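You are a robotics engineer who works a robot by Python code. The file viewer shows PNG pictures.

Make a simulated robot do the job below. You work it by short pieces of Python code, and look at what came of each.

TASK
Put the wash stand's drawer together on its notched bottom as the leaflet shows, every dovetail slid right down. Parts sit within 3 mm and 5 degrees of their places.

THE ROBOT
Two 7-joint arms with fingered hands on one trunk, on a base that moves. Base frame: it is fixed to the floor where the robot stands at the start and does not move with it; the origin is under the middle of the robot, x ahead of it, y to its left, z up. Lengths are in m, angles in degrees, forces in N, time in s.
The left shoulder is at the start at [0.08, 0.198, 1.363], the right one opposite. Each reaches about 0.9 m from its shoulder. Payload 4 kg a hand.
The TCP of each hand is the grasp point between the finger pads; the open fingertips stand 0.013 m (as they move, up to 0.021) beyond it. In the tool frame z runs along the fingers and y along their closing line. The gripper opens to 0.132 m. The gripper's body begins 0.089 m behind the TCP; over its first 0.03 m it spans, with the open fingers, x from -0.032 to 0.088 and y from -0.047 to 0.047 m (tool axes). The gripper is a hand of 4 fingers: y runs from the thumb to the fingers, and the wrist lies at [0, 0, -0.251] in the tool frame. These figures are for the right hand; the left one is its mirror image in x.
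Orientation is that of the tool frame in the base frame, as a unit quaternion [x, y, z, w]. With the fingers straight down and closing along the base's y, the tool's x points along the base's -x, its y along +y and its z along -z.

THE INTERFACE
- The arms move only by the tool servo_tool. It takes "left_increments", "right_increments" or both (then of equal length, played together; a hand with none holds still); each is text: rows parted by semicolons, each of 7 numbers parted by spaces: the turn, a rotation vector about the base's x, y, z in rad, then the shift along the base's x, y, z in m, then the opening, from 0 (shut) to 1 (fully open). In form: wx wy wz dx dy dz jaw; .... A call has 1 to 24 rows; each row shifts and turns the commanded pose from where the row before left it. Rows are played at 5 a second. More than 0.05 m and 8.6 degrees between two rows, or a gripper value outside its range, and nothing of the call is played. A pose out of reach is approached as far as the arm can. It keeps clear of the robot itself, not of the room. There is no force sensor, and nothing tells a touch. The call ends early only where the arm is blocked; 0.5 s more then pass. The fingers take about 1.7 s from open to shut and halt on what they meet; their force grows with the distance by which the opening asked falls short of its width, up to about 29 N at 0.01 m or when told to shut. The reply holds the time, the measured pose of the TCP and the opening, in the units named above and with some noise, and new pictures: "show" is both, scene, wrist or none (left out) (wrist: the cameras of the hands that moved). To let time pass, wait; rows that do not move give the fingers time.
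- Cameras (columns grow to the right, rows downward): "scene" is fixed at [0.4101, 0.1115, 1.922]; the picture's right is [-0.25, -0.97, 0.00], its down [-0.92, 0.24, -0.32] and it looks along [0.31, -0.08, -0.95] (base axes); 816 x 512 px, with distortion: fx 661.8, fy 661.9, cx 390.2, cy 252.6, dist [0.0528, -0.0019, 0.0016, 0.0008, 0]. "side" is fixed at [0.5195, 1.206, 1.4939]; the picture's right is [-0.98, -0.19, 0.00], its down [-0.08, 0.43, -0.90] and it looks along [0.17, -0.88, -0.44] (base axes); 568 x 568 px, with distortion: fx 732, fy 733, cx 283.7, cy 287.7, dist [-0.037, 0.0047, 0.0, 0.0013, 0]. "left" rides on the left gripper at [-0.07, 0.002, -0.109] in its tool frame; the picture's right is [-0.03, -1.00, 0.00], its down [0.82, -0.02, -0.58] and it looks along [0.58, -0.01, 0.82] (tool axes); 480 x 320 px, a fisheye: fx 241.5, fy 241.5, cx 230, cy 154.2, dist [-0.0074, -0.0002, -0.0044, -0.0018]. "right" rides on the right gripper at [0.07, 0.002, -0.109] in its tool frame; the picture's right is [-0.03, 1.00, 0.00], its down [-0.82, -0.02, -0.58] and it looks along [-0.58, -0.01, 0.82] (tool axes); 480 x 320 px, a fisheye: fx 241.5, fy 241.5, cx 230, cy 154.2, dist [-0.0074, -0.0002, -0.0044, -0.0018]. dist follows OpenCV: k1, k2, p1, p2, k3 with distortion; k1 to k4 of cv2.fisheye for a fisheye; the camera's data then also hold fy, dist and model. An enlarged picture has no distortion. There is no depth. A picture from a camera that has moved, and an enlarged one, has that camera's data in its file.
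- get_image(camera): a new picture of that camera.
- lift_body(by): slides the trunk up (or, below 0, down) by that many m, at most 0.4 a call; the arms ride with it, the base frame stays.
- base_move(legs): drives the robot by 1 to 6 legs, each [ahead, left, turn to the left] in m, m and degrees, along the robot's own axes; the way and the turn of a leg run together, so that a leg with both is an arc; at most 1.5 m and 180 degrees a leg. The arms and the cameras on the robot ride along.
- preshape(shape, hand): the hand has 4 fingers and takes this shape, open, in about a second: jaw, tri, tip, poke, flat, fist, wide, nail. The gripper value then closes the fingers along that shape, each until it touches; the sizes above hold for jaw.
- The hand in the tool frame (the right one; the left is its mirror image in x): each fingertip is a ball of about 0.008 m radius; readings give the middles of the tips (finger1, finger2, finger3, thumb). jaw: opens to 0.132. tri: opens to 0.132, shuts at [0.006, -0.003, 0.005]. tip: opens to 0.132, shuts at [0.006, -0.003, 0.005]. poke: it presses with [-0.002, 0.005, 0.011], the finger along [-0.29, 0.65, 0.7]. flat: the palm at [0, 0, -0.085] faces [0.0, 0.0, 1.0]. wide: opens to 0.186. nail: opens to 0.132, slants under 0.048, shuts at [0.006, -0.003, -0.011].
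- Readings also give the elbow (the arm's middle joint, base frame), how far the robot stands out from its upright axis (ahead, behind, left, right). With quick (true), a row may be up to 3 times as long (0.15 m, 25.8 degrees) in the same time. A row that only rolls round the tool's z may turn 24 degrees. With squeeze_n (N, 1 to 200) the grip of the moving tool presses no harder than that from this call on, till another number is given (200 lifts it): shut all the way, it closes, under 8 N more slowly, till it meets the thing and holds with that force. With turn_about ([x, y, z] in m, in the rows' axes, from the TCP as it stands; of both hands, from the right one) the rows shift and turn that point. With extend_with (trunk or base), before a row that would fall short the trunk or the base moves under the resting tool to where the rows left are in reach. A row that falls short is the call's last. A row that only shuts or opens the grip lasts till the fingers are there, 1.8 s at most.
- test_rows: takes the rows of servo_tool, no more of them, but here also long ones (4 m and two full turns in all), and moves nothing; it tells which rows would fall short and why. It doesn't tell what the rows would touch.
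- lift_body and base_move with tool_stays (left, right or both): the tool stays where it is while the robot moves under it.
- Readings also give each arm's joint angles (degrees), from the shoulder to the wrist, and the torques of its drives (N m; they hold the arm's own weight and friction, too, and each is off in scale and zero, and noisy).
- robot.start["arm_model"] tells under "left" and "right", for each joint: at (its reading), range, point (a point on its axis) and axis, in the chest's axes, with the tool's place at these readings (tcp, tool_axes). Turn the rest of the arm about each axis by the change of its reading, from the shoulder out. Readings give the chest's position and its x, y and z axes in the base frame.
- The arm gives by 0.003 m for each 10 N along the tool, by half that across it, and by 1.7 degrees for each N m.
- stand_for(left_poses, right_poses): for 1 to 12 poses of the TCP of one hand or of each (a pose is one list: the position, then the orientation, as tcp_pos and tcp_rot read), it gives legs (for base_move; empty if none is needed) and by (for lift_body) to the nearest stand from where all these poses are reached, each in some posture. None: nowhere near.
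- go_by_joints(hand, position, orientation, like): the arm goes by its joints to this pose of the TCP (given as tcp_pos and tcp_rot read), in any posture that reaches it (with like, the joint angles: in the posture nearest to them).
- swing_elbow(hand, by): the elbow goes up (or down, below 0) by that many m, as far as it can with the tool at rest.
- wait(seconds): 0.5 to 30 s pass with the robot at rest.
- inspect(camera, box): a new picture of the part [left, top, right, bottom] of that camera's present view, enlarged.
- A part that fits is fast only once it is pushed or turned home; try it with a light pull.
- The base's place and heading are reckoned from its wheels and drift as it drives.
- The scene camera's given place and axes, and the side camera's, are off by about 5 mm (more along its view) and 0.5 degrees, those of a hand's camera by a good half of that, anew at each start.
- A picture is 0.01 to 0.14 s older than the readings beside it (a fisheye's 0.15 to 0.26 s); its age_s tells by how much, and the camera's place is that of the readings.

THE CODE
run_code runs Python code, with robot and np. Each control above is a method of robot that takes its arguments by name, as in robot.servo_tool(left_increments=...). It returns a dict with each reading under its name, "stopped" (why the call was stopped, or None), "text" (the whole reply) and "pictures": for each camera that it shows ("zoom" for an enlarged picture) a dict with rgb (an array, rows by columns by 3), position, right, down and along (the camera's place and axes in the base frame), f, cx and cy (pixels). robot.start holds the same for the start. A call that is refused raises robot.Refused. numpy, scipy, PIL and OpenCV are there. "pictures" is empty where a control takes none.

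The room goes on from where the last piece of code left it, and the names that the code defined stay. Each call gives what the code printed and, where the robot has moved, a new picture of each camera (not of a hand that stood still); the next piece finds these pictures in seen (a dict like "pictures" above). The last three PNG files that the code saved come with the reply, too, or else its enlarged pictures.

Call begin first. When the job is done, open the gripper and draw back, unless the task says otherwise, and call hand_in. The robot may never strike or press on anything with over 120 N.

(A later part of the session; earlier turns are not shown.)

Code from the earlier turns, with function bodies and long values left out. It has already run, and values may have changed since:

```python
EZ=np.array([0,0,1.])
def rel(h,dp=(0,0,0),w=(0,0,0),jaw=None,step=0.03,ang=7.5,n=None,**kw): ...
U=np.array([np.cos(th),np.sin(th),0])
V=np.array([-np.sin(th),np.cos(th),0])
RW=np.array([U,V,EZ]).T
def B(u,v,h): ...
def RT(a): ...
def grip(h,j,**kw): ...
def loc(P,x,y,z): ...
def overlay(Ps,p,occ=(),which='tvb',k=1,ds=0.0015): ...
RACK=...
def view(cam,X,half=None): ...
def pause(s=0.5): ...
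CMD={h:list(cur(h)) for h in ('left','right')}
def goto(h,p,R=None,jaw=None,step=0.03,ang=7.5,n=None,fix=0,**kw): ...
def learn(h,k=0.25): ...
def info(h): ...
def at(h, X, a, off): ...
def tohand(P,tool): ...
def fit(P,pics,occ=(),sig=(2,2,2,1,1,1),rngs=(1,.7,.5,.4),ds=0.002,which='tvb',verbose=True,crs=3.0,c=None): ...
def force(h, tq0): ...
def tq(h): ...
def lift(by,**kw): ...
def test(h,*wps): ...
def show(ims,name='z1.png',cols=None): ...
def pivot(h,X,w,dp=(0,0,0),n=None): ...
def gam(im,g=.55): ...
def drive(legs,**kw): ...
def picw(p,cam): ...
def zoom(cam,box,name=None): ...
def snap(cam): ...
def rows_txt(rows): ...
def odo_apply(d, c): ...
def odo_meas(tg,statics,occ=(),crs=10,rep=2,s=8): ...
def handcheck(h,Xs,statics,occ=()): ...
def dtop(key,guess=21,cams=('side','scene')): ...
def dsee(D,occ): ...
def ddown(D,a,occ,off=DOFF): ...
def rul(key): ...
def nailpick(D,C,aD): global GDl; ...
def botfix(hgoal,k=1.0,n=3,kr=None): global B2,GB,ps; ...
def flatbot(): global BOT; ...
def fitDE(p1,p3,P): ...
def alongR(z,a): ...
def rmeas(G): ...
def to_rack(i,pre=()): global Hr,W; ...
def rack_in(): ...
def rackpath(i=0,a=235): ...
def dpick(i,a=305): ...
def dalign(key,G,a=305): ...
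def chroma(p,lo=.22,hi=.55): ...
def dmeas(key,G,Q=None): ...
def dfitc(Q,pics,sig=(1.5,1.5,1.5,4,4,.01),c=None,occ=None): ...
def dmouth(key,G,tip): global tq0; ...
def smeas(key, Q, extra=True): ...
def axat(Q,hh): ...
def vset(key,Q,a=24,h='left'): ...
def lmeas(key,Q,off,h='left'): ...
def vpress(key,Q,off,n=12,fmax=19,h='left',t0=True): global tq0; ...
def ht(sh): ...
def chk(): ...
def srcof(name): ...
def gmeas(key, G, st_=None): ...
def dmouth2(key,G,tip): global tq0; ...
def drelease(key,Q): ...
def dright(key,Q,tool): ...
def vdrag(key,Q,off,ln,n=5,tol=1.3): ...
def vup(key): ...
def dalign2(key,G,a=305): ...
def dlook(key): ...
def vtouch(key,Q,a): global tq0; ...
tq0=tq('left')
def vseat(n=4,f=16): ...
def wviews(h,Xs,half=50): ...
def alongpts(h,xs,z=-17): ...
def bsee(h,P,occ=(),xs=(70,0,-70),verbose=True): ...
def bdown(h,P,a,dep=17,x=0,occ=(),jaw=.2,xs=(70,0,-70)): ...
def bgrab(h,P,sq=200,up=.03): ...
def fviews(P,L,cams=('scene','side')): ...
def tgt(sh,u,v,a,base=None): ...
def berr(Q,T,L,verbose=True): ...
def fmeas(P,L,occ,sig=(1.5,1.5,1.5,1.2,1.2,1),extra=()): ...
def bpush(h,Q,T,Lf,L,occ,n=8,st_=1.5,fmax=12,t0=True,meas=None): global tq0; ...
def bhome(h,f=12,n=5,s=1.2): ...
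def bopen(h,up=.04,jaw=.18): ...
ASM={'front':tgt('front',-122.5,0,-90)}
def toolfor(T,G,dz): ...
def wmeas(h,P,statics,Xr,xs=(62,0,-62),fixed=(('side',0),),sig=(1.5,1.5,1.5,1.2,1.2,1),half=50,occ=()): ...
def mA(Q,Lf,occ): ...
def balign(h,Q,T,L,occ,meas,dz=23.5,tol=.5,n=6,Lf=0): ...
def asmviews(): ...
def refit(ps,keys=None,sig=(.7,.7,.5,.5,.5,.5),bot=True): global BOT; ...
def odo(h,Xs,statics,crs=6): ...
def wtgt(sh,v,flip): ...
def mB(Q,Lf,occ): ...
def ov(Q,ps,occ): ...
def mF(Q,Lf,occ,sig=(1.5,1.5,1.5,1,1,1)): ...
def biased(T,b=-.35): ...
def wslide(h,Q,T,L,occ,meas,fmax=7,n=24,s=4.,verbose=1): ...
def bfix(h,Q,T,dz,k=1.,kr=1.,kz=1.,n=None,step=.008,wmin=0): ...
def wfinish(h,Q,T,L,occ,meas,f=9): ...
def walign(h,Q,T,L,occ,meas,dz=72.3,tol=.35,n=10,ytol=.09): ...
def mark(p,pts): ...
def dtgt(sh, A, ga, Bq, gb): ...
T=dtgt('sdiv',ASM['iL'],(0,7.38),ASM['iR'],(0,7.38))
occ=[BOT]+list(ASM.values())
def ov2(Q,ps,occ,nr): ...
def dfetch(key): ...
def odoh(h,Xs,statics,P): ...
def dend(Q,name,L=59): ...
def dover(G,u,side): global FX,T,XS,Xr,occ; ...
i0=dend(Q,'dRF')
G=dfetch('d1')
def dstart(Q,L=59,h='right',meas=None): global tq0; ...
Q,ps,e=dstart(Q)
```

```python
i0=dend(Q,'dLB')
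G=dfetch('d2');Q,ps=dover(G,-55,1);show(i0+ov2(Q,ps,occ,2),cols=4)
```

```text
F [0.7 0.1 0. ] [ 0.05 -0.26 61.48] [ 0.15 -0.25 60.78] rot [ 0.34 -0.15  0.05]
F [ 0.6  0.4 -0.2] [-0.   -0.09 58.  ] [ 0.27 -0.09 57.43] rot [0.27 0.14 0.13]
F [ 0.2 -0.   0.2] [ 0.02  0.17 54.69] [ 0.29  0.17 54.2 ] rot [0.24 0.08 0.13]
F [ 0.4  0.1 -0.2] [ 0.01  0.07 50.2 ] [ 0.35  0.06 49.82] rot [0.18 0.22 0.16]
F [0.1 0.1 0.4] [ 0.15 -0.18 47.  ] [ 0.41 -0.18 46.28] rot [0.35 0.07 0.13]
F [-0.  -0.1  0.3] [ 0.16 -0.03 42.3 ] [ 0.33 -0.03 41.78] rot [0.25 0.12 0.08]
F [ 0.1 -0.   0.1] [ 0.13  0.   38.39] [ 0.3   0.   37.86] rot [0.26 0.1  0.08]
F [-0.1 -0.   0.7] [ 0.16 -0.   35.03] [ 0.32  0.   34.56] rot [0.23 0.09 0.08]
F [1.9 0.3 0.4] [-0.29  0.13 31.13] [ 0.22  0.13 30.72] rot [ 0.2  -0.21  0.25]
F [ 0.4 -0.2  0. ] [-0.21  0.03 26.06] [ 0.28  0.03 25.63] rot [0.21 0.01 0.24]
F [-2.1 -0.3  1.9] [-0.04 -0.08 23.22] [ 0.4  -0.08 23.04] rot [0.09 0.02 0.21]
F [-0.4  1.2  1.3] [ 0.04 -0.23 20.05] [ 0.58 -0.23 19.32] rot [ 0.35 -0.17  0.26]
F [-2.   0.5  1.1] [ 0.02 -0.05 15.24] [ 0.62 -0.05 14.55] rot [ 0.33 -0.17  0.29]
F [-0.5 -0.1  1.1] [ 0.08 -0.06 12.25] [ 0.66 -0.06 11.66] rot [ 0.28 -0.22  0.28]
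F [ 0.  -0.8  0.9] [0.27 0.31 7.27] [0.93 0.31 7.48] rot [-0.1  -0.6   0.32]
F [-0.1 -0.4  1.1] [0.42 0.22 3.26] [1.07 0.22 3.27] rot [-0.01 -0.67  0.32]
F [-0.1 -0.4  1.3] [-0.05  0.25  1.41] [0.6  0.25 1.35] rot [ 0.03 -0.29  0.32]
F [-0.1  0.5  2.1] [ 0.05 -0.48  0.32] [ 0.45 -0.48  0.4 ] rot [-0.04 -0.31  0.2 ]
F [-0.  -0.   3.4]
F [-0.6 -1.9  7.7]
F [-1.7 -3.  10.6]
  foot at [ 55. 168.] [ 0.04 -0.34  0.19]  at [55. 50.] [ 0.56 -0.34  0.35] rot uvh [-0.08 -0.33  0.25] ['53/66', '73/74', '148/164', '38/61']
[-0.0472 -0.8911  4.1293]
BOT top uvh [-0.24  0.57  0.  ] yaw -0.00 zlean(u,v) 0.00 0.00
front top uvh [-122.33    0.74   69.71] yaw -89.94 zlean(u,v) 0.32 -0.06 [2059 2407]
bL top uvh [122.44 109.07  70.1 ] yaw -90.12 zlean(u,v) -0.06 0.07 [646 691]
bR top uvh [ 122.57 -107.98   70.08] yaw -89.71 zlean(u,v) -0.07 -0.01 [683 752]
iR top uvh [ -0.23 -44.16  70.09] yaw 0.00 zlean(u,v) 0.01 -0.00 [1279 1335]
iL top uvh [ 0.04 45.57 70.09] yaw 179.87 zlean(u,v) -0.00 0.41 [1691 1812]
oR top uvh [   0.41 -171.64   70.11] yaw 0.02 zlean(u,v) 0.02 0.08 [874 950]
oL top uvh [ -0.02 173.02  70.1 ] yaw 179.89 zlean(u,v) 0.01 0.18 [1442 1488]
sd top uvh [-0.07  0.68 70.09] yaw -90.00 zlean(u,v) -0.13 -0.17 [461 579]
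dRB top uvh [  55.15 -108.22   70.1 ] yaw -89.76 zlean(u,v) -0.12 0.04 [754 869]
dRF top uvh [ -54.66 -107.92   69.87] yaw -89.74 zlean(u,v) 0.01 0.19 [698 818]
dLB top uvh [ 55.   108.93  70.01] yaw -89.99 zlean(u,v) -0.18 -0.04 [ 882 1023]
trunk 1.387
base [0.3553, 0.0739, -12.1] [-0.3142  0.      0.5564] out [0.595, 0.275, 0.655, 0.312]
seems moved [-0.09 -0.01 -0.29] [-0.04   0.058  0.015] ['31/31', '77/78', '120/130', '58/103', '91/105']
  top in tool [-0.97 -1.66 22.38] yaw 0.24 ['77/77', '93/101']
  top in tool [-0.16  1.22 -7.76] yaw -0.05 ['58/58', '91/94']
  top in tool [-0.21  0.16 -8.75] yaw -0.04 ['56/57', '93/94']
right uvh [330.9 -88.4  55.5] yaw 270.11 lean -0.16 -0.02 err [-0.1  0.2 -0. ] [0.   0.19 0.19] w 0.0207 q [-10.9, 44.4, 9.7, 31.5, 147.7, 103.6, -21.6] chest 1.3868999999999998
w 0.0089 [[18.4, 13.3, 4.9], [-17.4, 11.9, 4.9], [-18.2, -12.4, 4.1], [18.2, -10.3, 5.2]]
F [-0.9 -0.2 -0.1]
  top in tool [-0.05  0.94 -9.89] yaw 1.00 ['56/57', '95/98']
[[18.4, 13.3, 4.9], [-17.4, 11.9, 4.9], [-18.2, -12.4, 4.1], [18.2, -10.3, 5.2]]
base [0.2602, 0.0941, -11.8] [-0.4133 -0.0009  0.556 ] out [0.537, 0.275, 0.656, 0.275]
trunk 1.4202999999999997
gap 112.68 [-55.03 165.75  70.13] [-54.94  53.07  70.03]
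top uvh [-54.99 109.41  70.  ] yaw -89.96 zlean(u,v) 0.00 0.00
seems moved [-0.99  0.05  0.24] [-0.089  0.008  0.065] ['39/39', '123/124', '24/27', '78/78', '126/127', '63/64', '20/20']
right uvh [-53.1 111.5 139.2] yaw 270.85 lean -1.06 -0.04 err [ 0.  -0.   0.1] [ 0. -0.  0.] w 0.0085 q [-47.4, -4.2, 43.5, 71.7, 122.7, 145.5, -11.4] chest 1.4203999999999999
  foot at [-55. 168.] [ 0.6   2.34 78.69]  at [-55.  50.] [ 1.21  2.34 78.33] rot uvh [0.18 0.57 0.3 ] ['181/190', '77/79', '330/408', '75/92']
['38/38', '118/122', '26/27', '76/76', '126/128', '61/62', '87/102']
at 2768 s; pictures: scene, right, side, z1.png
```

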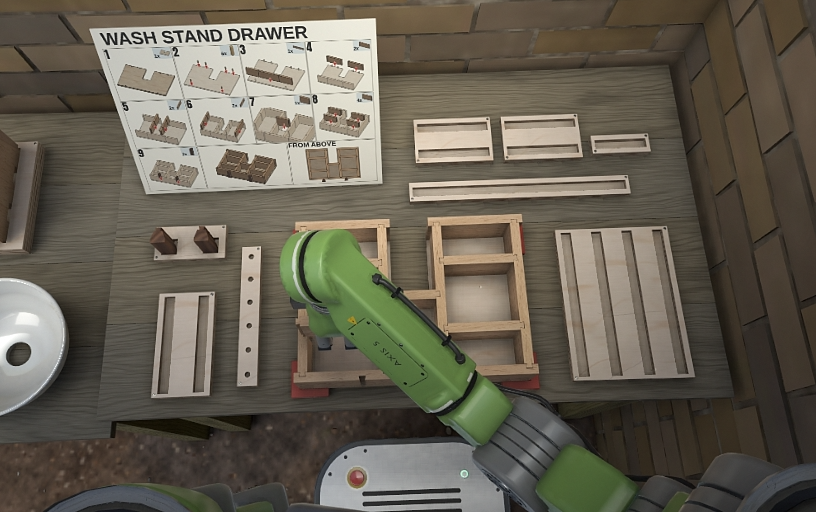

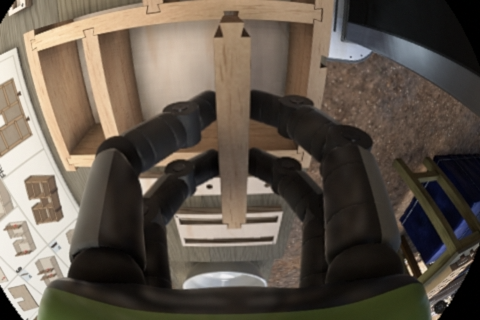

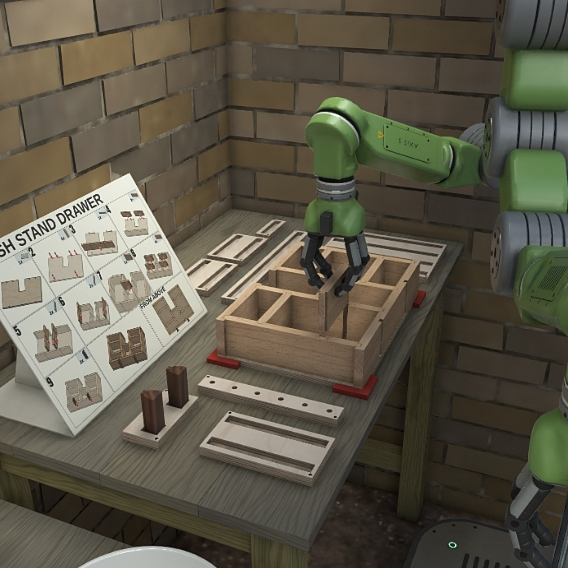

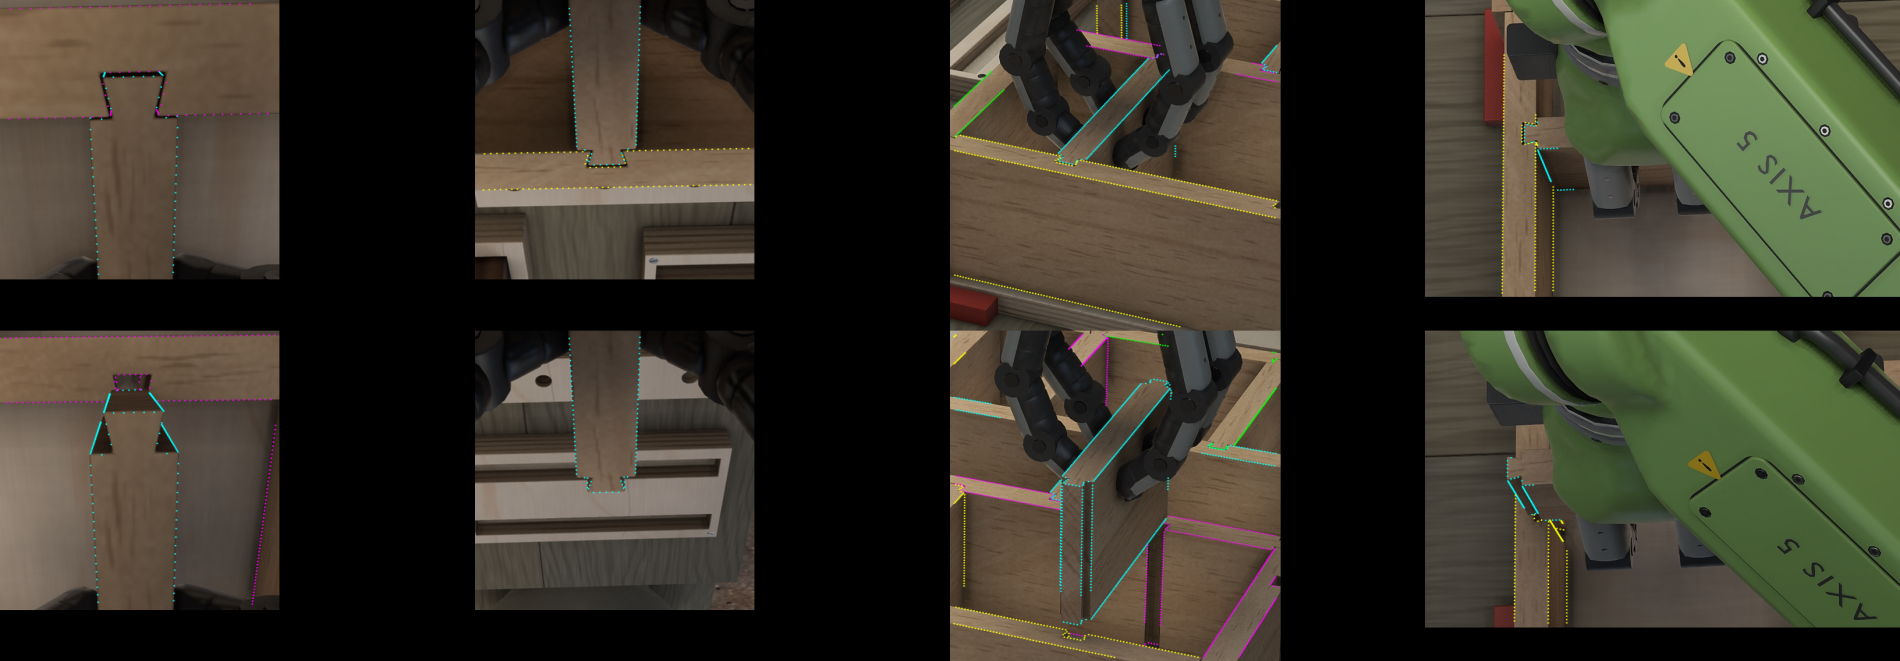

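```python
Q,ps,e=dstart(Q);ims=ov2(Q,ps,occ,2)
if e[:,2].max()<66:
    ims+=dend(Q,'dLF')
show(ims,cols=4)
```

```text
foot at [-55. 168.] [ 0.16  1.34 73.55]  at [-55.  50.] [ 0.8   1.34 73.19] rot uvh [0.18 0.19 0.31] ['173/190', '78/80', '308/409', '84/90']
  foot at [-55. 168.] [-0.92 -0.69 72.18]  at [-55.  50.] [-0.22 -0.69 71.92] rot uvh [0.13 0.16 0.34] ['183/190', '77/79', '323/408', '75/87']
  foot at [-55. 168.] [ 0.81 -0.69 72.23]  at [-55.  50.] [ 0.49 -0.69 71.98] rot uvh [ 0.12 -0.26 -0.16] ['167/190', '61/79', '305/408', '77/80']
  foot at [-55. 168.] [ 0.15 -0.22 72.76]  at [-55.  50.] [-0.2  -0.22 72.66] rot uvh [ 0.05 -0.3  -0.17] ['183/190', '73/79', '316/408', '80/88']
F [ 0.   0.1 -0.2]  foot at [-55. 168.] [-0.01  0.24 71.57]  at [-55.  50.] [-0.37  0.24 71.48] rot uvh [ 0.04 -0.29 -0.18] ['182/190', '79/80', '317/408', '73/77']
F [ 0.5  0.6 -0.6]  foot at [-55. 168.] [-0.19  0.58 70.03]  at [-55.  50.] [-0.25  0.58 69.42] rot uvh [ 0.3  -0.24 -0.03] ['172/191', '33/79', '293/408', '74/80']
F [1.2 1.  0.8]  foot at [-55. 168.] [-0.09  0.26 69.01]  at [-55.  50.] [-0.63  0.26 69.83] rot uvh [-0.4  -0.33 -0.26] ['176/189', '76/80', '302/402', '68/71']
F [-0.2  1.3  3.6]  foot at [-55. 168.] [ 0.28 -0.17 67.84]  at [-55.  50.] [-0.54 -0.15 69.84] rot uvh [-0.98 -0.03 -0.4 ] ['180/190', '75/77', '309/401', '36/37']
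F [ 0.4  0.2 -1.1]  foot at [-55. 168.] [ 0.02  0.3  67.91]  at [-55.  50.] [ 0.21  0.3  67.94] rot uvh [-0.01  0.01  0.09] ['187/191', '75/78', '323/399', '73/82']
F [0.9 0.4 0.1]  foot at [-55. 168.] [ 0.07  0.37 67.61]  at [-55.  50.] [ 0.28  0.37 67.68] rot uvh [-0.03 -0.3   0.1 ] ['178/189', '73/81', '324/398', '76/81']
F [-0.4 -0.7 -0.2]  foot at [-55. 168.] [ 0.18  0.28 65.65]  at [-55.  50.] [ 0.34  0.28 65.56] rot uvh [0.04 0.05 0.08] ['165/191', '65/77', '306/394', '81/85']
F [ 0.2  0.6 -0.2] [ 0.28 -0.3  62.25] [ 0.46 -0.3  61.84] rot [0.2  0.09 0.09]
F [-0.3  0.6  0.2] [ 0.17 -0.25 59.12] [ 0.4  -0.25 58.71] rot [0.2  0.31 0.11]
F [-1.  -0.1  0.4] [ 0.08 -0.17 54.07] [ 0.36 -0.17 53.57] rot [0.24 0.36 0.14]
F [ 0.5  0.7 -0.5] [ 0.08 -0.19 50.93] [ 0.37 -0.19 50.52] rot [0.2  0.06 0.14]
F [-0.4  0.2 -0.2] [ 0.1  -0.13 46.15] [ 0.36 -0.13 45.63] rot [0.26 0.14 0.13]
F [-0.7 -0.2  0.3] [ 0.09 -0.06 42.25] [ 0.32 -0.06 41.76] rot [0.23 0.18 0.11]
F [ 1.   0.6 -0. ] [ 0.13 -0.03 38.75] [ 0.23 -0.02 38.09] rot [ 0.32 -0.21  0.04]
F [-0.7  0.7 -0.1] [ 0.15 -0.18 34.82] [ 0.38 -0.18 34.36] rot [0.22 0.05 0.11]
F [-1.6  0.2  1. ] [ 0.15 -0.19 31.2 ] [ 0.39 -0.19 30.74] rot [0.22 0.08 0.12]
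F [ 0.5 -0.1  0.5] [-0.09  0.1  26.92] [ 0.44  0.1  26.31] rot [ 0.3  -0.11  0.25]
F [0.8 0.3 0.4] [-0.11  0.16 23.05] [ 0.42  0.16 22.34] rot [ 0.34 -0.12  0.26]
F [0.7 0.  0.6] [-0.11  0.13 19.07] [ 0.47  0.14 18.34] rot [ 0.35 -0.12  0.28]
F [-1.5  0.2  0.8] [ 0.08 -0.31 15.7 ] [ 0.6  -0.31 15.62] rot [ 0.04 -0.14  0.25]
F [-1.1  0.8  0.5] [ 0.12 -0.34 12.04] [ 0.67 -0.34 11.98] rot [ 0.03 -0.19  0.27]
F [-1.6  0.1  1.2] [ 0.17 -0.4   8.09] [ 0.7  -0.4   8.12] rot [-0.01 -0.18  0.25]
F [1.8 0.4 0.8] [ 0.13 -0.29  3.8 ] [ 0.34 -0.29  3.59] rot [ 0.1 -0.2  0.1]
F [-0.5  0.6 -0. ] [ 0.11 -0.31  1.1 ] [ 0.54 -0.31  0.98] rot [ 0.06 -0.09  0.21]
F [-0.8  0.4  0.5] [ 0.36 -0.33 -0.08] [ 0.72 -0.33 -0.11] rot [ 0.02 -0.28  0.17]
F [ 0.7 -0.6  4. ]
F [-1.3 -0.5  6.9]
F [-0.5 -0.8  9. ]
F [-0.2 -0.7 10.1]
  foot at [-55. 168.] [-0.   -0.37 -0.37]  at [-55.  50.] [ 0.39 -0.37 -0.07] rot uvh [-0.15 -0.1   0.19] ['51/60', '68/76', '162/179', '30/48']
[1.3442 0.4154 2.4542]
at 2817 s; pictures: scene, right, side, z1.png
```

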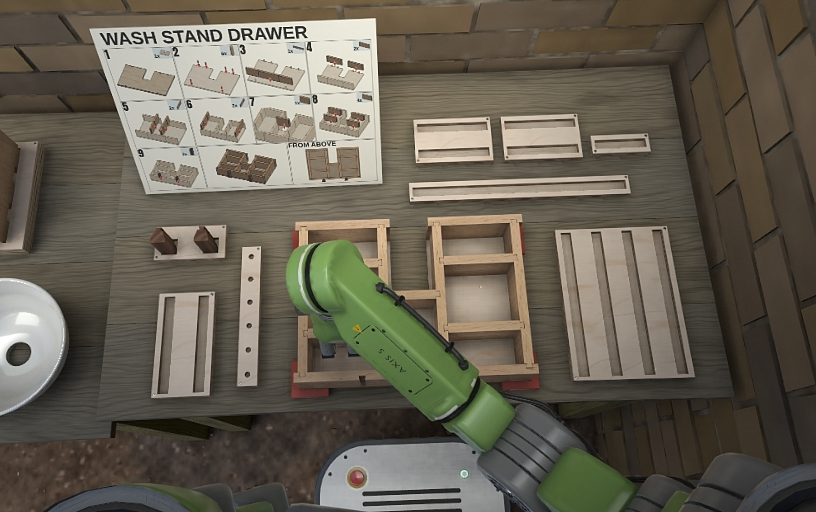

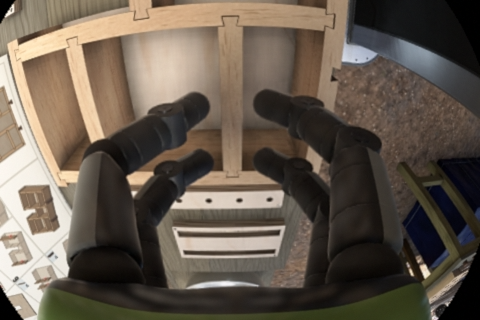

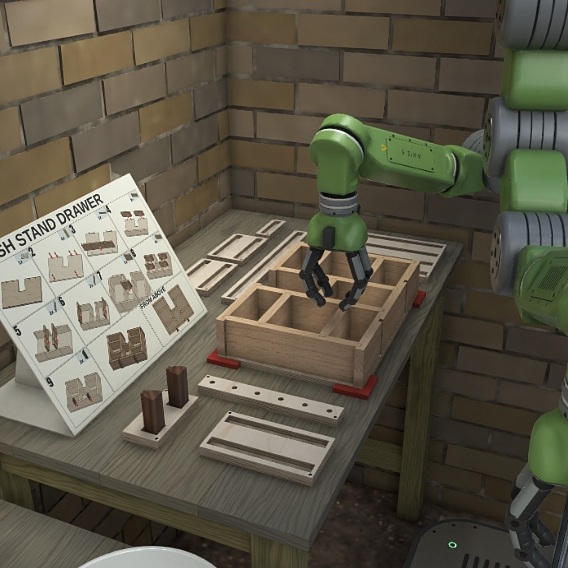

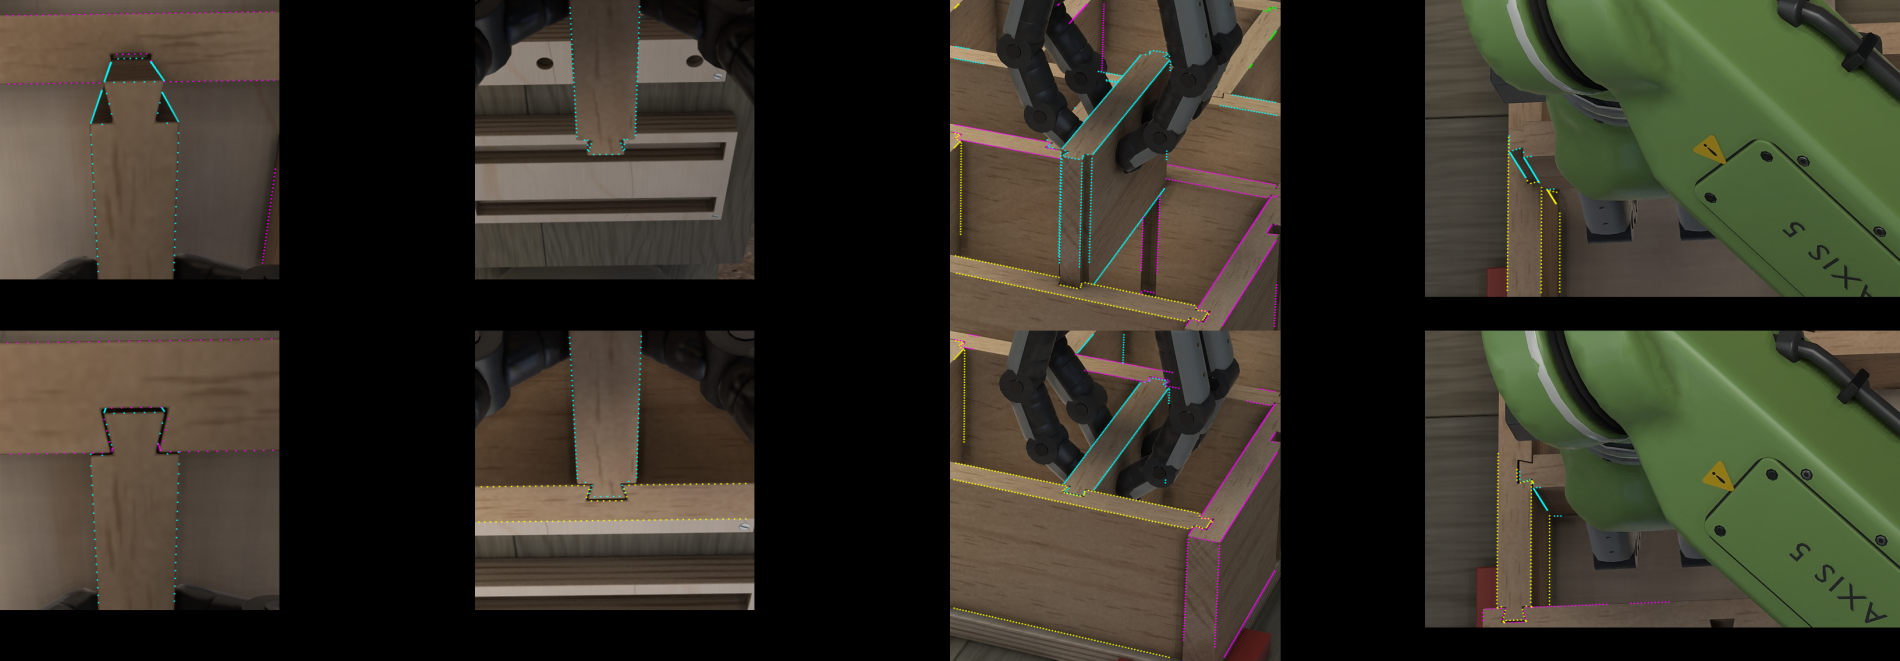

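```python
goto('right',B(-.04,.08,.135));goto('right',B(.04,-.15,.14),RT(250));goto('right',B(.06,-.34,.14),RT(200));pause()
ps=asmviews();refit(ps,sig=(.7,.7,.5,.3,.3,.5))
drive([[-.045,0,0]]);lift(-.02)
goto('left',B(-.25,.58,.15),RT(70));goto('left',B(-.07,.48,.14),RT(30));goto('left',B(.06,.36,.125),RT(0));pause();info('left')
odo('left',[B(.125,.375,.064),B(.05,.17,.07),B(.12,.16,.07)],[RACK['p1'],RACK['p2']]+list(ASM.values()))
ps=[view('left',RACK[k]['t']-[0,0,.02],45) for k in ('p1','p2')]+[view('side',B(.12,.375,.03),50)]
show([overlay([RACK['p1'],RACK['p2']],p) for p in ps]+[gam(p['rgb']) for p in ps],cols=3)
```

```text
BOT top uvh [-0.22  0.56  0.  ] yaw 0.00 zlean(u,v) 0.00 0.00
front top uvh [-122.32    0.73   69.71] yaw -89.94 zlean(u,v) 0.32 -0.06 [2054 2419]
bL top uvh [122.48 109.04  70.1 ] yaw -90.07 zlean(u,v) -0.06 0.07 [653 691]
bR top uvh [ 122.57 -107.96   70.12] yaw -89.71 zlean(u,v) -0.07 0.03 [700 752]
iR top uvh [ -0.22 -44.16  70.09] yaw 0.00 zlean(u,v) 0.01 -0.00 [1281 1335]
iL top uvh [ 0.1  45.54 70.09] yaw 179.89 zlean(u,v) 0.01 0.47 [1423 1528]
oR top uvh [   0.43 -171.64   70.1 ] yaw 0.02 zlean(u,v) 0.02 0.08 [880 950]
oL top uvh [ -0.38 172.99  70.1 ] yaw 179.92 zlean(u,v) 0.01 0.19 [1312 1355]
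sd top uvh [-0.03  0.69 70.09] yaw -90.07 zlean(u,v) -0.13 -0.16 [468 575]
dRB top uvh [  55.16 -108.23   70.1 ] yaw -89.75 zlean(u,v) -0.12 0.04 [757 869]
dRF top uvh [ -54.63 -107.92   69.85] yaw -89.75 zlean(u,v) 0.01 0.23 [689 810]
dLB top uvh [ 54.94 108.92  70.  ] yaw -89.83 zlean(u,v) -0.18 -0.05 [ 904 1020]
dLF top uvh [-54.97 109.25  69.75] yaw -89.90 zlean(u,v) -0.01 0.21 [ 852 1007]
base [0.2114, 0.1031, -11.7] [-0.4577 -0.0009  0.5895] out [0.526, 0.275, 0.655, 0.406]
trunk 1.4020999999999995
left uvh [ 59.2 362.2 123.7] yaw 0.22 lean -0.14 0.22 err [-0.8  2.2 -1.3] [0.22 0.14 0.22] w 0.0218 q [21.0, 6.4, 40.2, 61.2, 127.6, 137.6, 16.8] chest 1.4046999999999996
seems moved [ 0.3  -0.64  0.16] [ 0.047 -0.024  0.239] ['9/9', '11/11', '107/211', '1/23', '190/199', '103/111', '113/169', '113/122', '76/81']
at 2838 s; pictures: scene, right, left, side, z1.png
```

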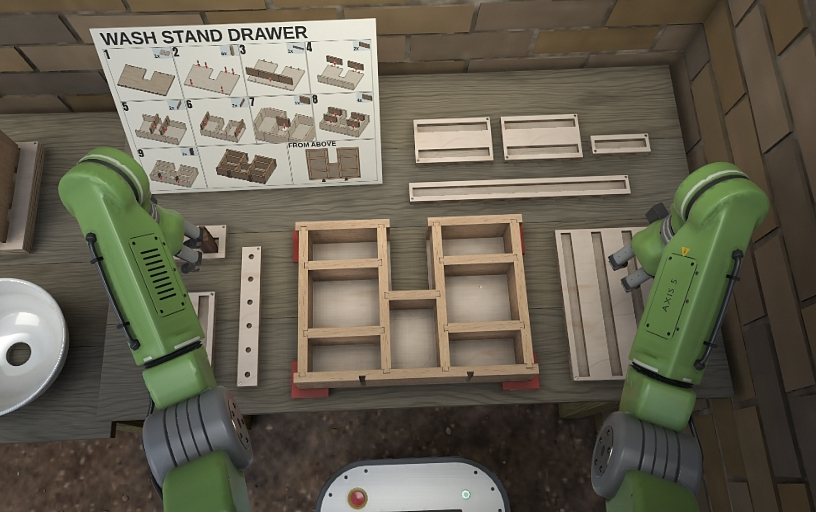

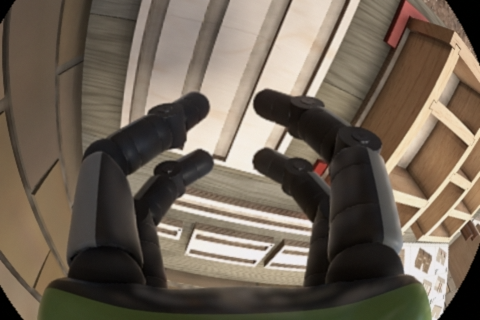

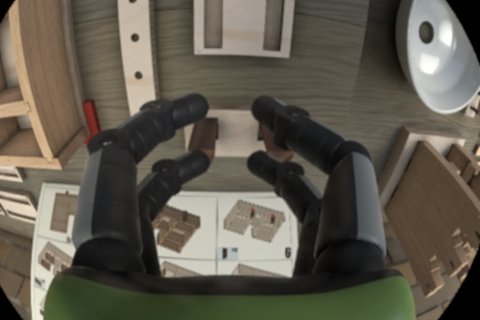

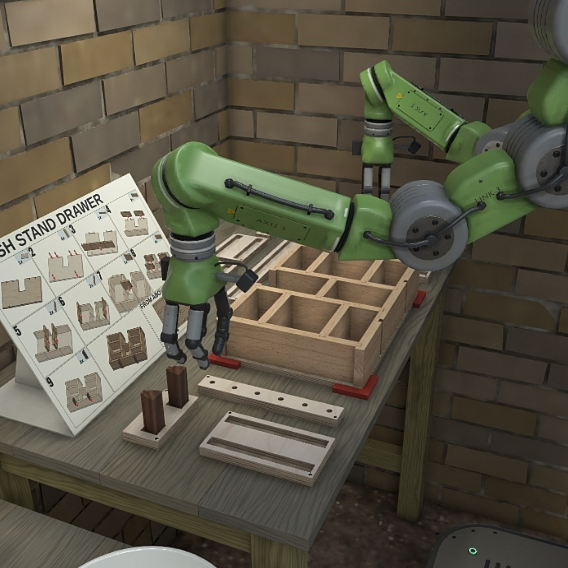

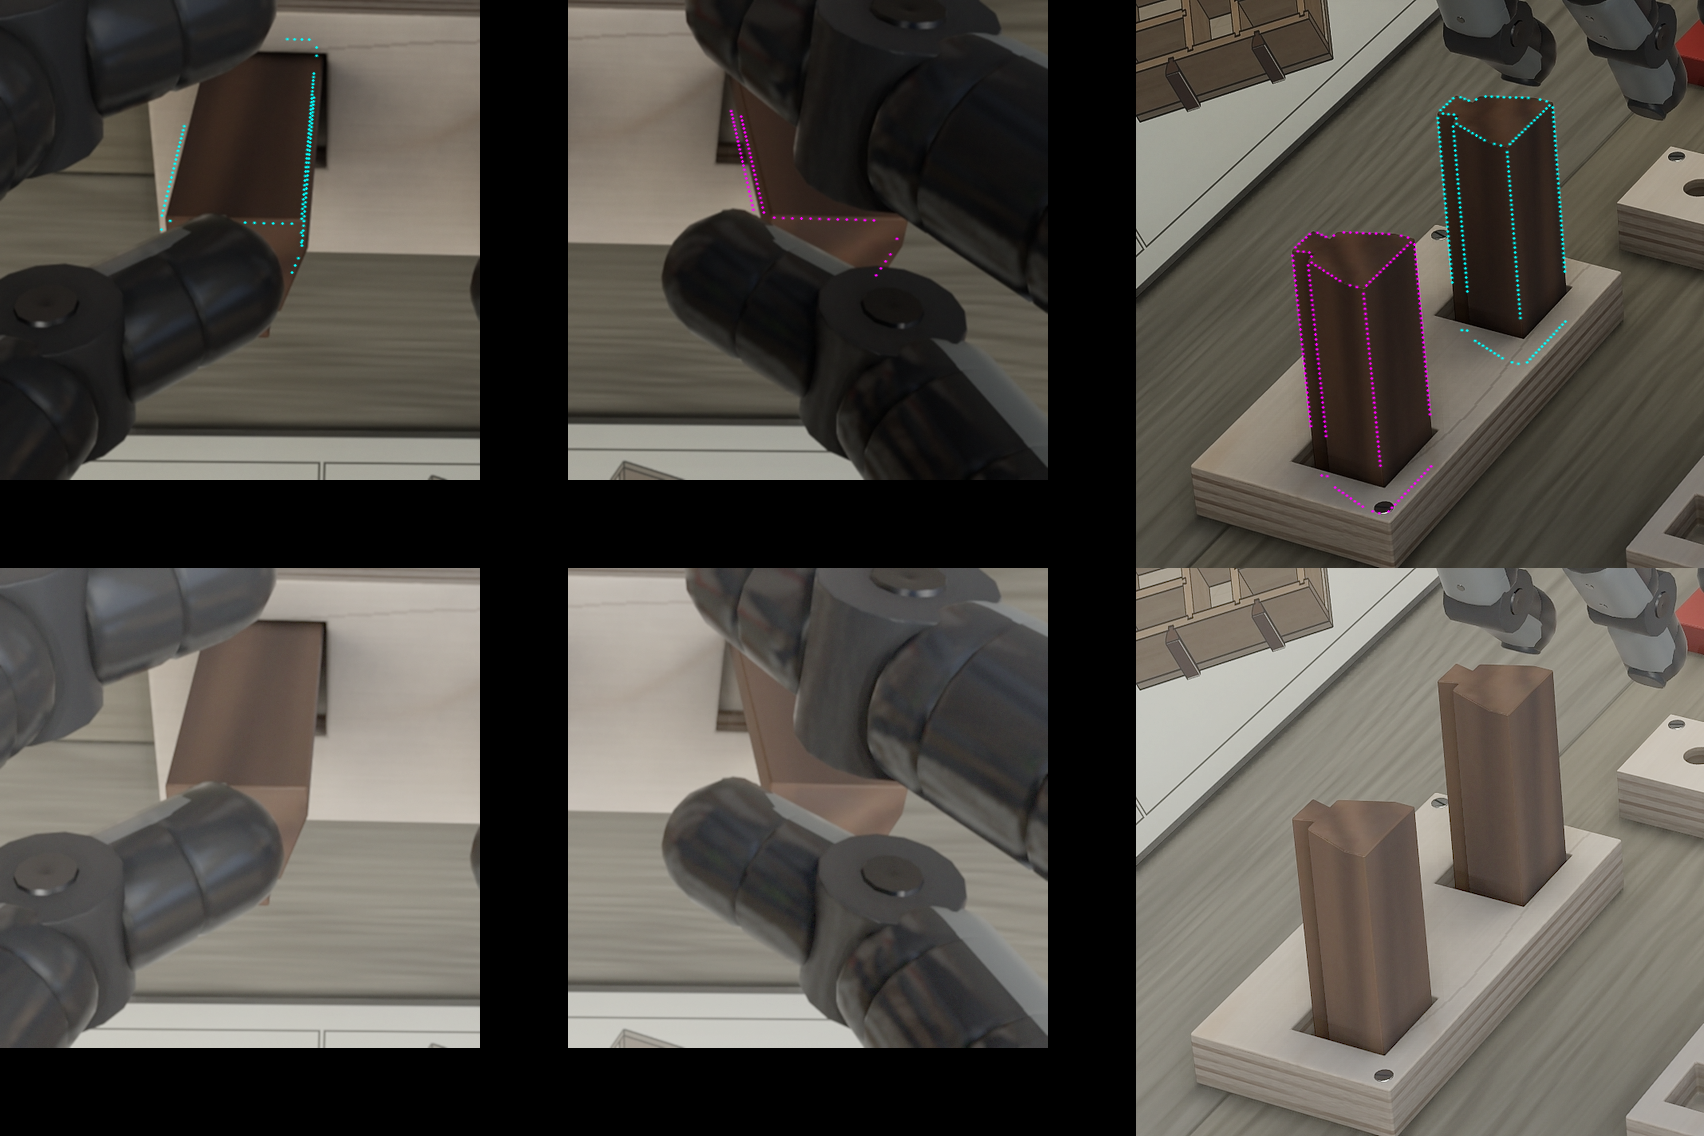

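```python
PX=34.5
def psee(P,occ=()):
    ps,tool=wviews('left',[loc(P,-8,0,-5)],42)
    Q=fit(P,ps,occ=occ,sig=(2,2,1,.3,.3,.7),which='tv',verbose=False,crs=3,ds=.001)
    G=tohand(Q,tool);print('  top in tool',np.round(G['t']*1000,2),'yaw %.2f'%np.degrees(np.arctan(G['R'][1,0]/G['R'][0,0])),Q['inl']);return Q,G,ps
def pdown(P,dep=15):
    grip('left',.27);goto('left',*at('left',P['t']+[0,0,.05],0,[PX,0,0]));pause();learn('left',.3)
    goto('left',*at('left',P['t']+[0,0,.022],0,[PX,0,0]),step=.01);pause();learn('left',.3)
    Q,G,ps=psee(P);rel('left',CMD['left'][1]@(G['t']-[PX/1000,0,-dep/1000]),step=.008);pause()
    for k in range(5):
        Q,G,p2=psee(P);e=G['t']*1000-[PX,0,-dep]
        if abs(e[1])<.6 and abs(e[0])<.6: break
        rel('left',CMD['left'][1]@e/1000*.6,n=2);pause()
    info('left');return Q,G,ps+p2
print(test('left',at('left',RACK['p1']['t']+[0,0,.05],0,[PX,0,0]),at('left',RACK['p1']['t'],0,[PX,0,-15]),at('left',RACK['p2']['t'],0,[PX,0,-15])))
Q,G,ps=pdown(RACK['p1']);ps.append(view('side',loc(Q,-10,0,-15),28))
show([overlay([Q],p,which='tv',ds=.001) for p in ps]+[gam(p['rgb']) for p in ps],cols=3)
```

```text
test left [ 90. 410.  49.] every row is in reach
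True
  top in tool [34.19 -0.51 21.09] yaw 0.04 ['156/180']
  top in tool [ 33.56   0.59 -14.09] yaw 0.07 ['126/144']
  top in tool [ 34.52   0.78 -15.04] yaw 0.07 ['117/144']
  top in tool [ 34.45   0.76 -14.97] yaw 0.08 ['124/146']
  top in tool [ 34.26  -0.11 -14.97] yaw 0.06 ['125/143']
left uvh [ 89.  338.7  49.5] yaw 359.87 lean -0.08 -0.35 err [-0.  -0.4  0.2] [-0.25  0.06 -0.09] w 0.035 q [17.4, 15.7, 24.2, 56.3, 140.1, 118.7, 32.5] chest 1.4046999999999996
at 2847 s; pictures: scene, left, side, z1.png
```

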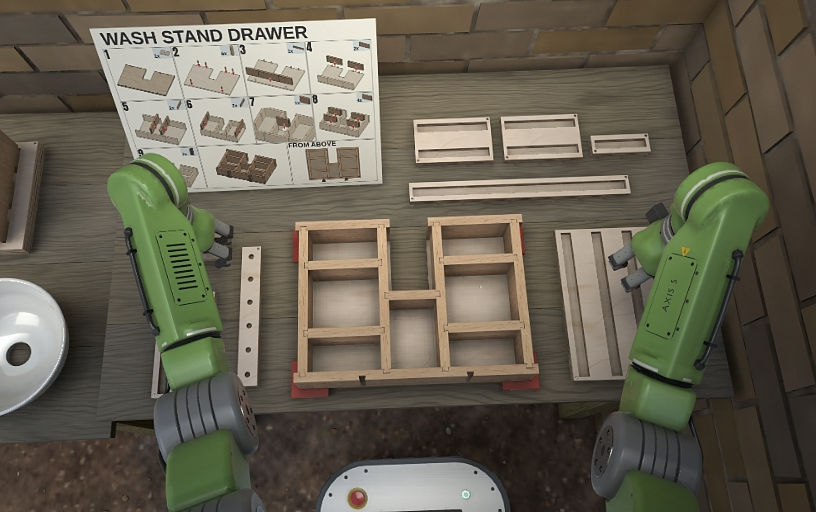

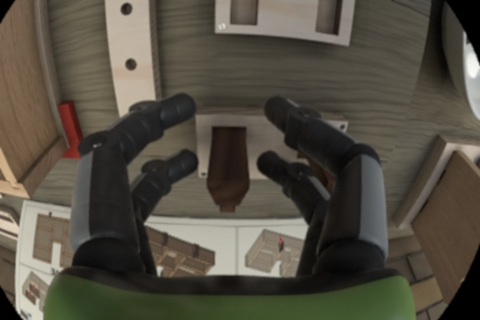

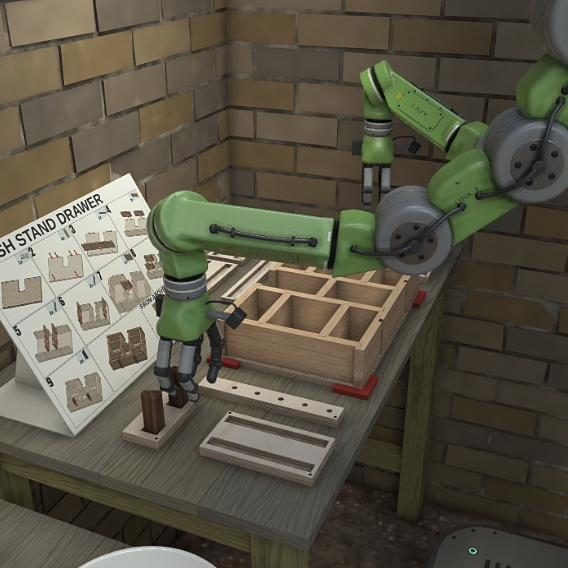

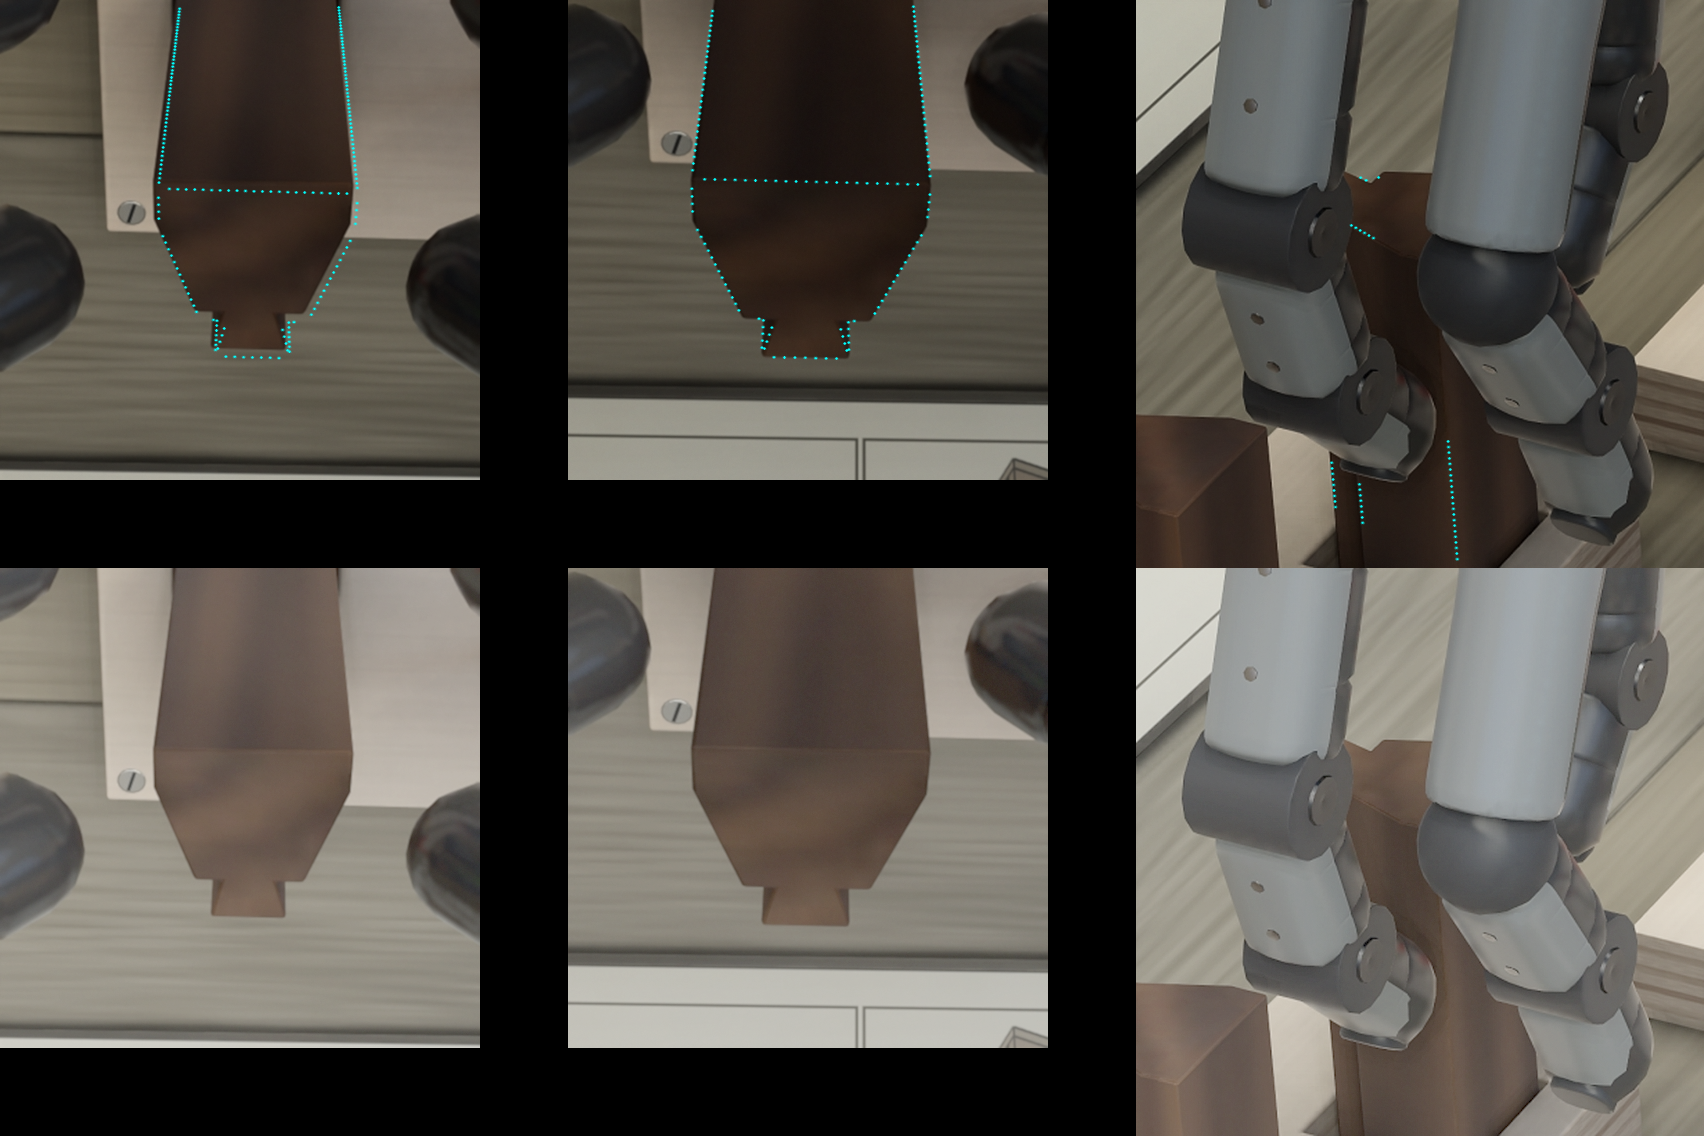

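```python
for n in ['bgrab','psee','pdown','toolfor','mB','mF','berr','bfix','walign','dstart','wslide','bhome','bopen','wfinish','odoh','bpush']:
    try:
        print(srcof(n))
    except Exception as e:
        print(n,'ERR',e)
    print('-----')
print(Q);print(G)
info()
```

```text
code224: def bgrab(h,P,sq=200,up=.03):
    grip(h,0,squeeze_n=sq);pause();print('w',st[h+'_width'],np.round(np.array(st[h+'_fingertips'])*1000,1).tolist())
    t0=tq(h);rel(h,EZ*.012,step=.003);pause();print('F',np.round(force(h,t0),1))
    rel(h,EZ*(up-.012),step=.008);pause()
    P=dict(P);P['t']=P['t']+EZ*up;return P
-----
code273: def psee(P,occ=()):
    ps,tool=wviews('left',[loc(P,-8,0,-5)],42)
    Q=fit(P,ps,occ=occ,sig=(2,2,1,.3,.3,.7),which='tv',verbose=False,crs=3,ds=.001)
    G=tohand(Q,tool);print('  top in tool',np.round(G['t']*1000,2),'yaw %.2f'%np.degrees(np.arctan(G['R'][1,0]/G['R'][0,0])),Q['inl']);return Q,G,ps
-----
code273: def pdown(P,dep=15):
    grip('left',.27);goto('left',*at('left',P['t']+[0,0,.05],0,[PX,0,0]));pause();learn('left',.3)
    goto('left',*at('left',P['t']+[0,0,.022],0,[PX,0,0]),step=.01);pause();learn('left',.3)
    Q,G,ps=psee(P);rel('left',CMD['left'][1]@(G['t']-[PX/1000,0,-dep/1000]),step=.008);pause()
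    for k in range(5):
        Q,G,p2=psee(P);e=G['t']*1000-[PX,0,-dep]
        if abs(e[1])<.6 and abs(e[0])<.6: break
        rel('left',CMD['left'][1]@e/1000*.6,n=2);pause()
    info('left');return Q,G,ps+p2
-----
code232: def toolfor(T,G,dz):
    R=T['R']@G['R'].T;return T['t']+EZ*dz/1000-R@G['t'],R
-----
code242: def mB(Q,Lf,occ):
    Q,ps,tool=wmeas(HND,Q,occ,Xr,fixed=FX,xs=XS);return Q,ps
-----
code243: def mF(Q,Lf,occ,sig=(1.5,1.5,1.5,1,1,1)):
    ps=[view(c,loc(Q,x,0,-35)) for c,x in FX]
    Q=fit(Q,ps,occ=occ,sig=sig,crs=2,verbose=False,ds=.0012,rngs=(1,.7,.5,.35));return Q,ps
-----
code226: def berr(Q,T,L,verbose=True):
    e=[(loc(Q,x,0,-70)-loc(T,x,0,-70))@RW*1000 for x in (-L,L)];w=np.degrees(Rot.from_matrix(Q['R']@T['R'].T).as_rotvec()@RW)
    if verbose: print('  foot at',np.round(iB(loc(T,-L,0,0))[:2]*1000),np.round(e[0],2),' at',np.round(iB(loc(T,L,0,0))[:2]*1000),np.round(e[1],2),'rot uvh',np.round(w,2),Q.get('inl'))
    return np.array(e),w
-----
code248: def bfix(h,Q,T,dz,k=1.,kr=1.,kz=1.,n=None,step=.008,wmin=0):
    w=Rot.from_matrix(T['R']@Q['R'].T).as_rotvec()*kr;wb=w@RW;wb[abs(wb)<np.radians(wmin)]=0;w=RW@wb
    c=loc(Q,0,0,-70);e=(loc(T,0,0,-70)+EZ*dz/1000-c)@RW*[k,k,kz]
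    p0=CMD[h][0];dp=Rot.from_rotvec(w).as_matrix()@(p0-c)+c-p0+RW@e
    rel(h,dp,w,n=n or max(2,int(np.ceil(np.linalg.norm(dp)/step))));pause()
    return gmove(Q,np.r_[e,w@RW],c)
-----
code251: def walign(h,Q,T,L,occ,meas,dz=72.3,tol=.35,n=10,ytol=.09):
    for k in range(n):
        e,w=berr(Q,T,L,False);g=.8 if k==0 else .55
        wb=-w*np.where(abs(w)>[.33,.33,ytol],[.6,.6,.9],0) if k else -w*.8
        c=loc(Q,0,0,-70);ec=(loc(T,0,0,-70)+EZ*dz/1000-c)@RW;ec=ec*np.where(abs(ec)>[.00018,.00018,.0005],[g,g,.85],0)
        wv=RW@np.radians(wb);p0=CMD[h][0];rel(h,Rot.from_rotvec(wv).as_matrix()@(p0-c)+c-p0+RW@ec,wv,n=2);pause()
        Q,ps=meas(gmove(Q,np.r_[ec,np.radians(wb)],c),0,occ);e,w=berr(Q,T,L)
        if abs(e[:,:2]).max()<tol and abs(w[:2]).max()<.5 and e[:,2].mean()<dz+1: break
    return Q,ps,e,w
-----
code269: def dstart(Q,L=59,h='right',meas=None):
    global tq0
    meas=meas or mB
    Q,ps,e,w=walign(h,Q,T,L,occ,meas,tol=.44,ytol=.33,n=8);tq0=tq(h);F=np.zeros(3)
    if abs(e[:,:2]).max()>1.2: return Q,ps,e
    for k in range(14):
        c=e[:,:2].mean(0)
        if F[2]>2.6:
            pivot(h,loc(Q,0,0,-70),RW@np.radians([0,0,-w[2]*.8*(abs(w[2])>.2)]),dp=RW@np.r_[-c*.8,1.3]/1000,n=3);dz=.6
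        else:
            rel(h,RW@np.r_[np.where(abs(c)>.35,-c*.4,0),-1.3]/1000,n=2);dz=-1
        pause();F=force(h,tq0);Q=dict(Q);Q['t']=Q['t']+EZ*dz/1000
        Q,ps=meas(Q,0,occ);print('F',np.round(F,1),end='');e,w=berr(Q,T,L)
        if e[:,2].max()<66 or F[2]>7 or abs(w[:2]).max()>1.6: break
    return Q,ps,e
-----
code247: def wslide(h,Q,T,L,occ,meas,fmax=7,n=24,s=4.,verbose=1):
    for k in range(n):
        e,w=berr(Q,T,L,False);z=e[:,2].min()
        if e[:,2].mean()<.5: break
        dz=min(s,max(z-1,1.2));F=force(h,tq0);c=np.where(abs(F[:2])>1.6,np.clip(F[:2]*.15,-.45,.45),0)
        rel(h,RW@np.r_[c,-dz]/1000,n=2 if dz<3 else 3);pause();F=force(h,tq0);Q=dict(Q);Q['t']=Q['t']-EZ*dz/1000*.9
        Q,ps=meas(Q,0,occ);e,w=berr(Q,T,L,False);print('F',np.round(F,1),np.round(e[0],2),np.round(e[1],2),'rot',np.round(w,2))
        if np.linalg.norm(F)>fmax or abs(w[:2]).max()>1.3: break
    return Q,ps,e,w,F
-----
code229: def bhome(h,f=12,n=5,s=1.2):
    tot=0
    for k in range(n):
        rel(h,-EZ*s/1000,n=2);tot+=s;pause();F=force(h,tq0);print('F',np.round(F,1))
        if F[2]>f: break
    return tot
-----
code229: def bopen(h,up=.04,jaw=.18):
    rel(h,jaw=.12,n=3);rel(h,jaw=jaw,n=3);pause();rel(h,EZ*.012,step=.004);rel(h,EZ*(up-.012),step=.012);pause()
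-----
code249: def wfinish(h,Q,T,L,occ,meas,f=9):
    tot=bhome(h,f=f);Q,ps=meas(Q,0,occ);e,w=berr(Q,T,L)
    if e[:,2].max()>.8: print('NOT HOME');return Q,ps,False
    rel(h,EZ*(tot-.5)/1000,n=3);pause();print(force(h,tq0));bopen(h,.055,.17);return Q,ps,True
-----
code262: def odoh(h,Xs,statics,P):
    resync();d,ps=odo_meas([(h,X) for X in Xs],statics,occ=[P],rep=1,crs=5);odo_apply(d,O)
-----
code227: def bpush(h,Q,T,Lf,L,occ,n=8,st_=1.5,fmax=12,t0=True,meas=None):
    global tq0
    if t0: tq0=tq(h)
    for k in range(n):
        rel(h,-EZ*st_/1000,n=2);pause();F=force(h,tq0);Q=dict(Q);Q['t']=Q['t']-EZ*st_/2000
        Q,ps=(meas or fmeas)(Q,Lf,occ);print('F',np.round(F,1),end='');e,w=berr(Q,T,L)
        if F[2]>fmax or abs(w[:2]).max()>1.3 or e[:,2].max()<.4: break
    return Q,ps,e,w,F
-----
{'sh': 'pull', 't': array([0.8619, 0.3136, 0.895 ]), 'R': array([[ 0.9755,  0.2199, -0.    ],
       [-0.2199,  0.9755,  0.0001],
       [ 0.0001, -0.0001,  1.    ]]), 'vcut': 0.014, 'cov': array([[ 0.,  0., -0.,  0.,  0.,  0.],
       [ 0.,  0., -0., -0., -0.,  0.],
       [-0., -0.,  0., -0., -0., -0.],
       [ 0., -0., -0.,  0., -0.,  0.],
       [ 0., -0., -0., -0.,  0., -0.],
       [ 0.,  0., -0.,  0., -0.,  0.]]), 'inl': ['125/143']}
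{'sh': 'pull', 't': array([ 0.0343, -0.0001, -0.015 ]), 'R': array([[ 1.    ,  0.001 , -0.0021],
       [ 0.001 , -1.    ,  0.0045],
       [-0.0021, -0.0045, -1.    ]]), 'vcut': 0.014, 'inl': ['125/143']}
Traceback (most recent call last):
  File "code274", line 8, in <module>
    info()
    ~~~~^^
TypeError: info() missing 1 required positional argument: 'h'
at 2847 s; pictures: none, as the robot has not moved
```

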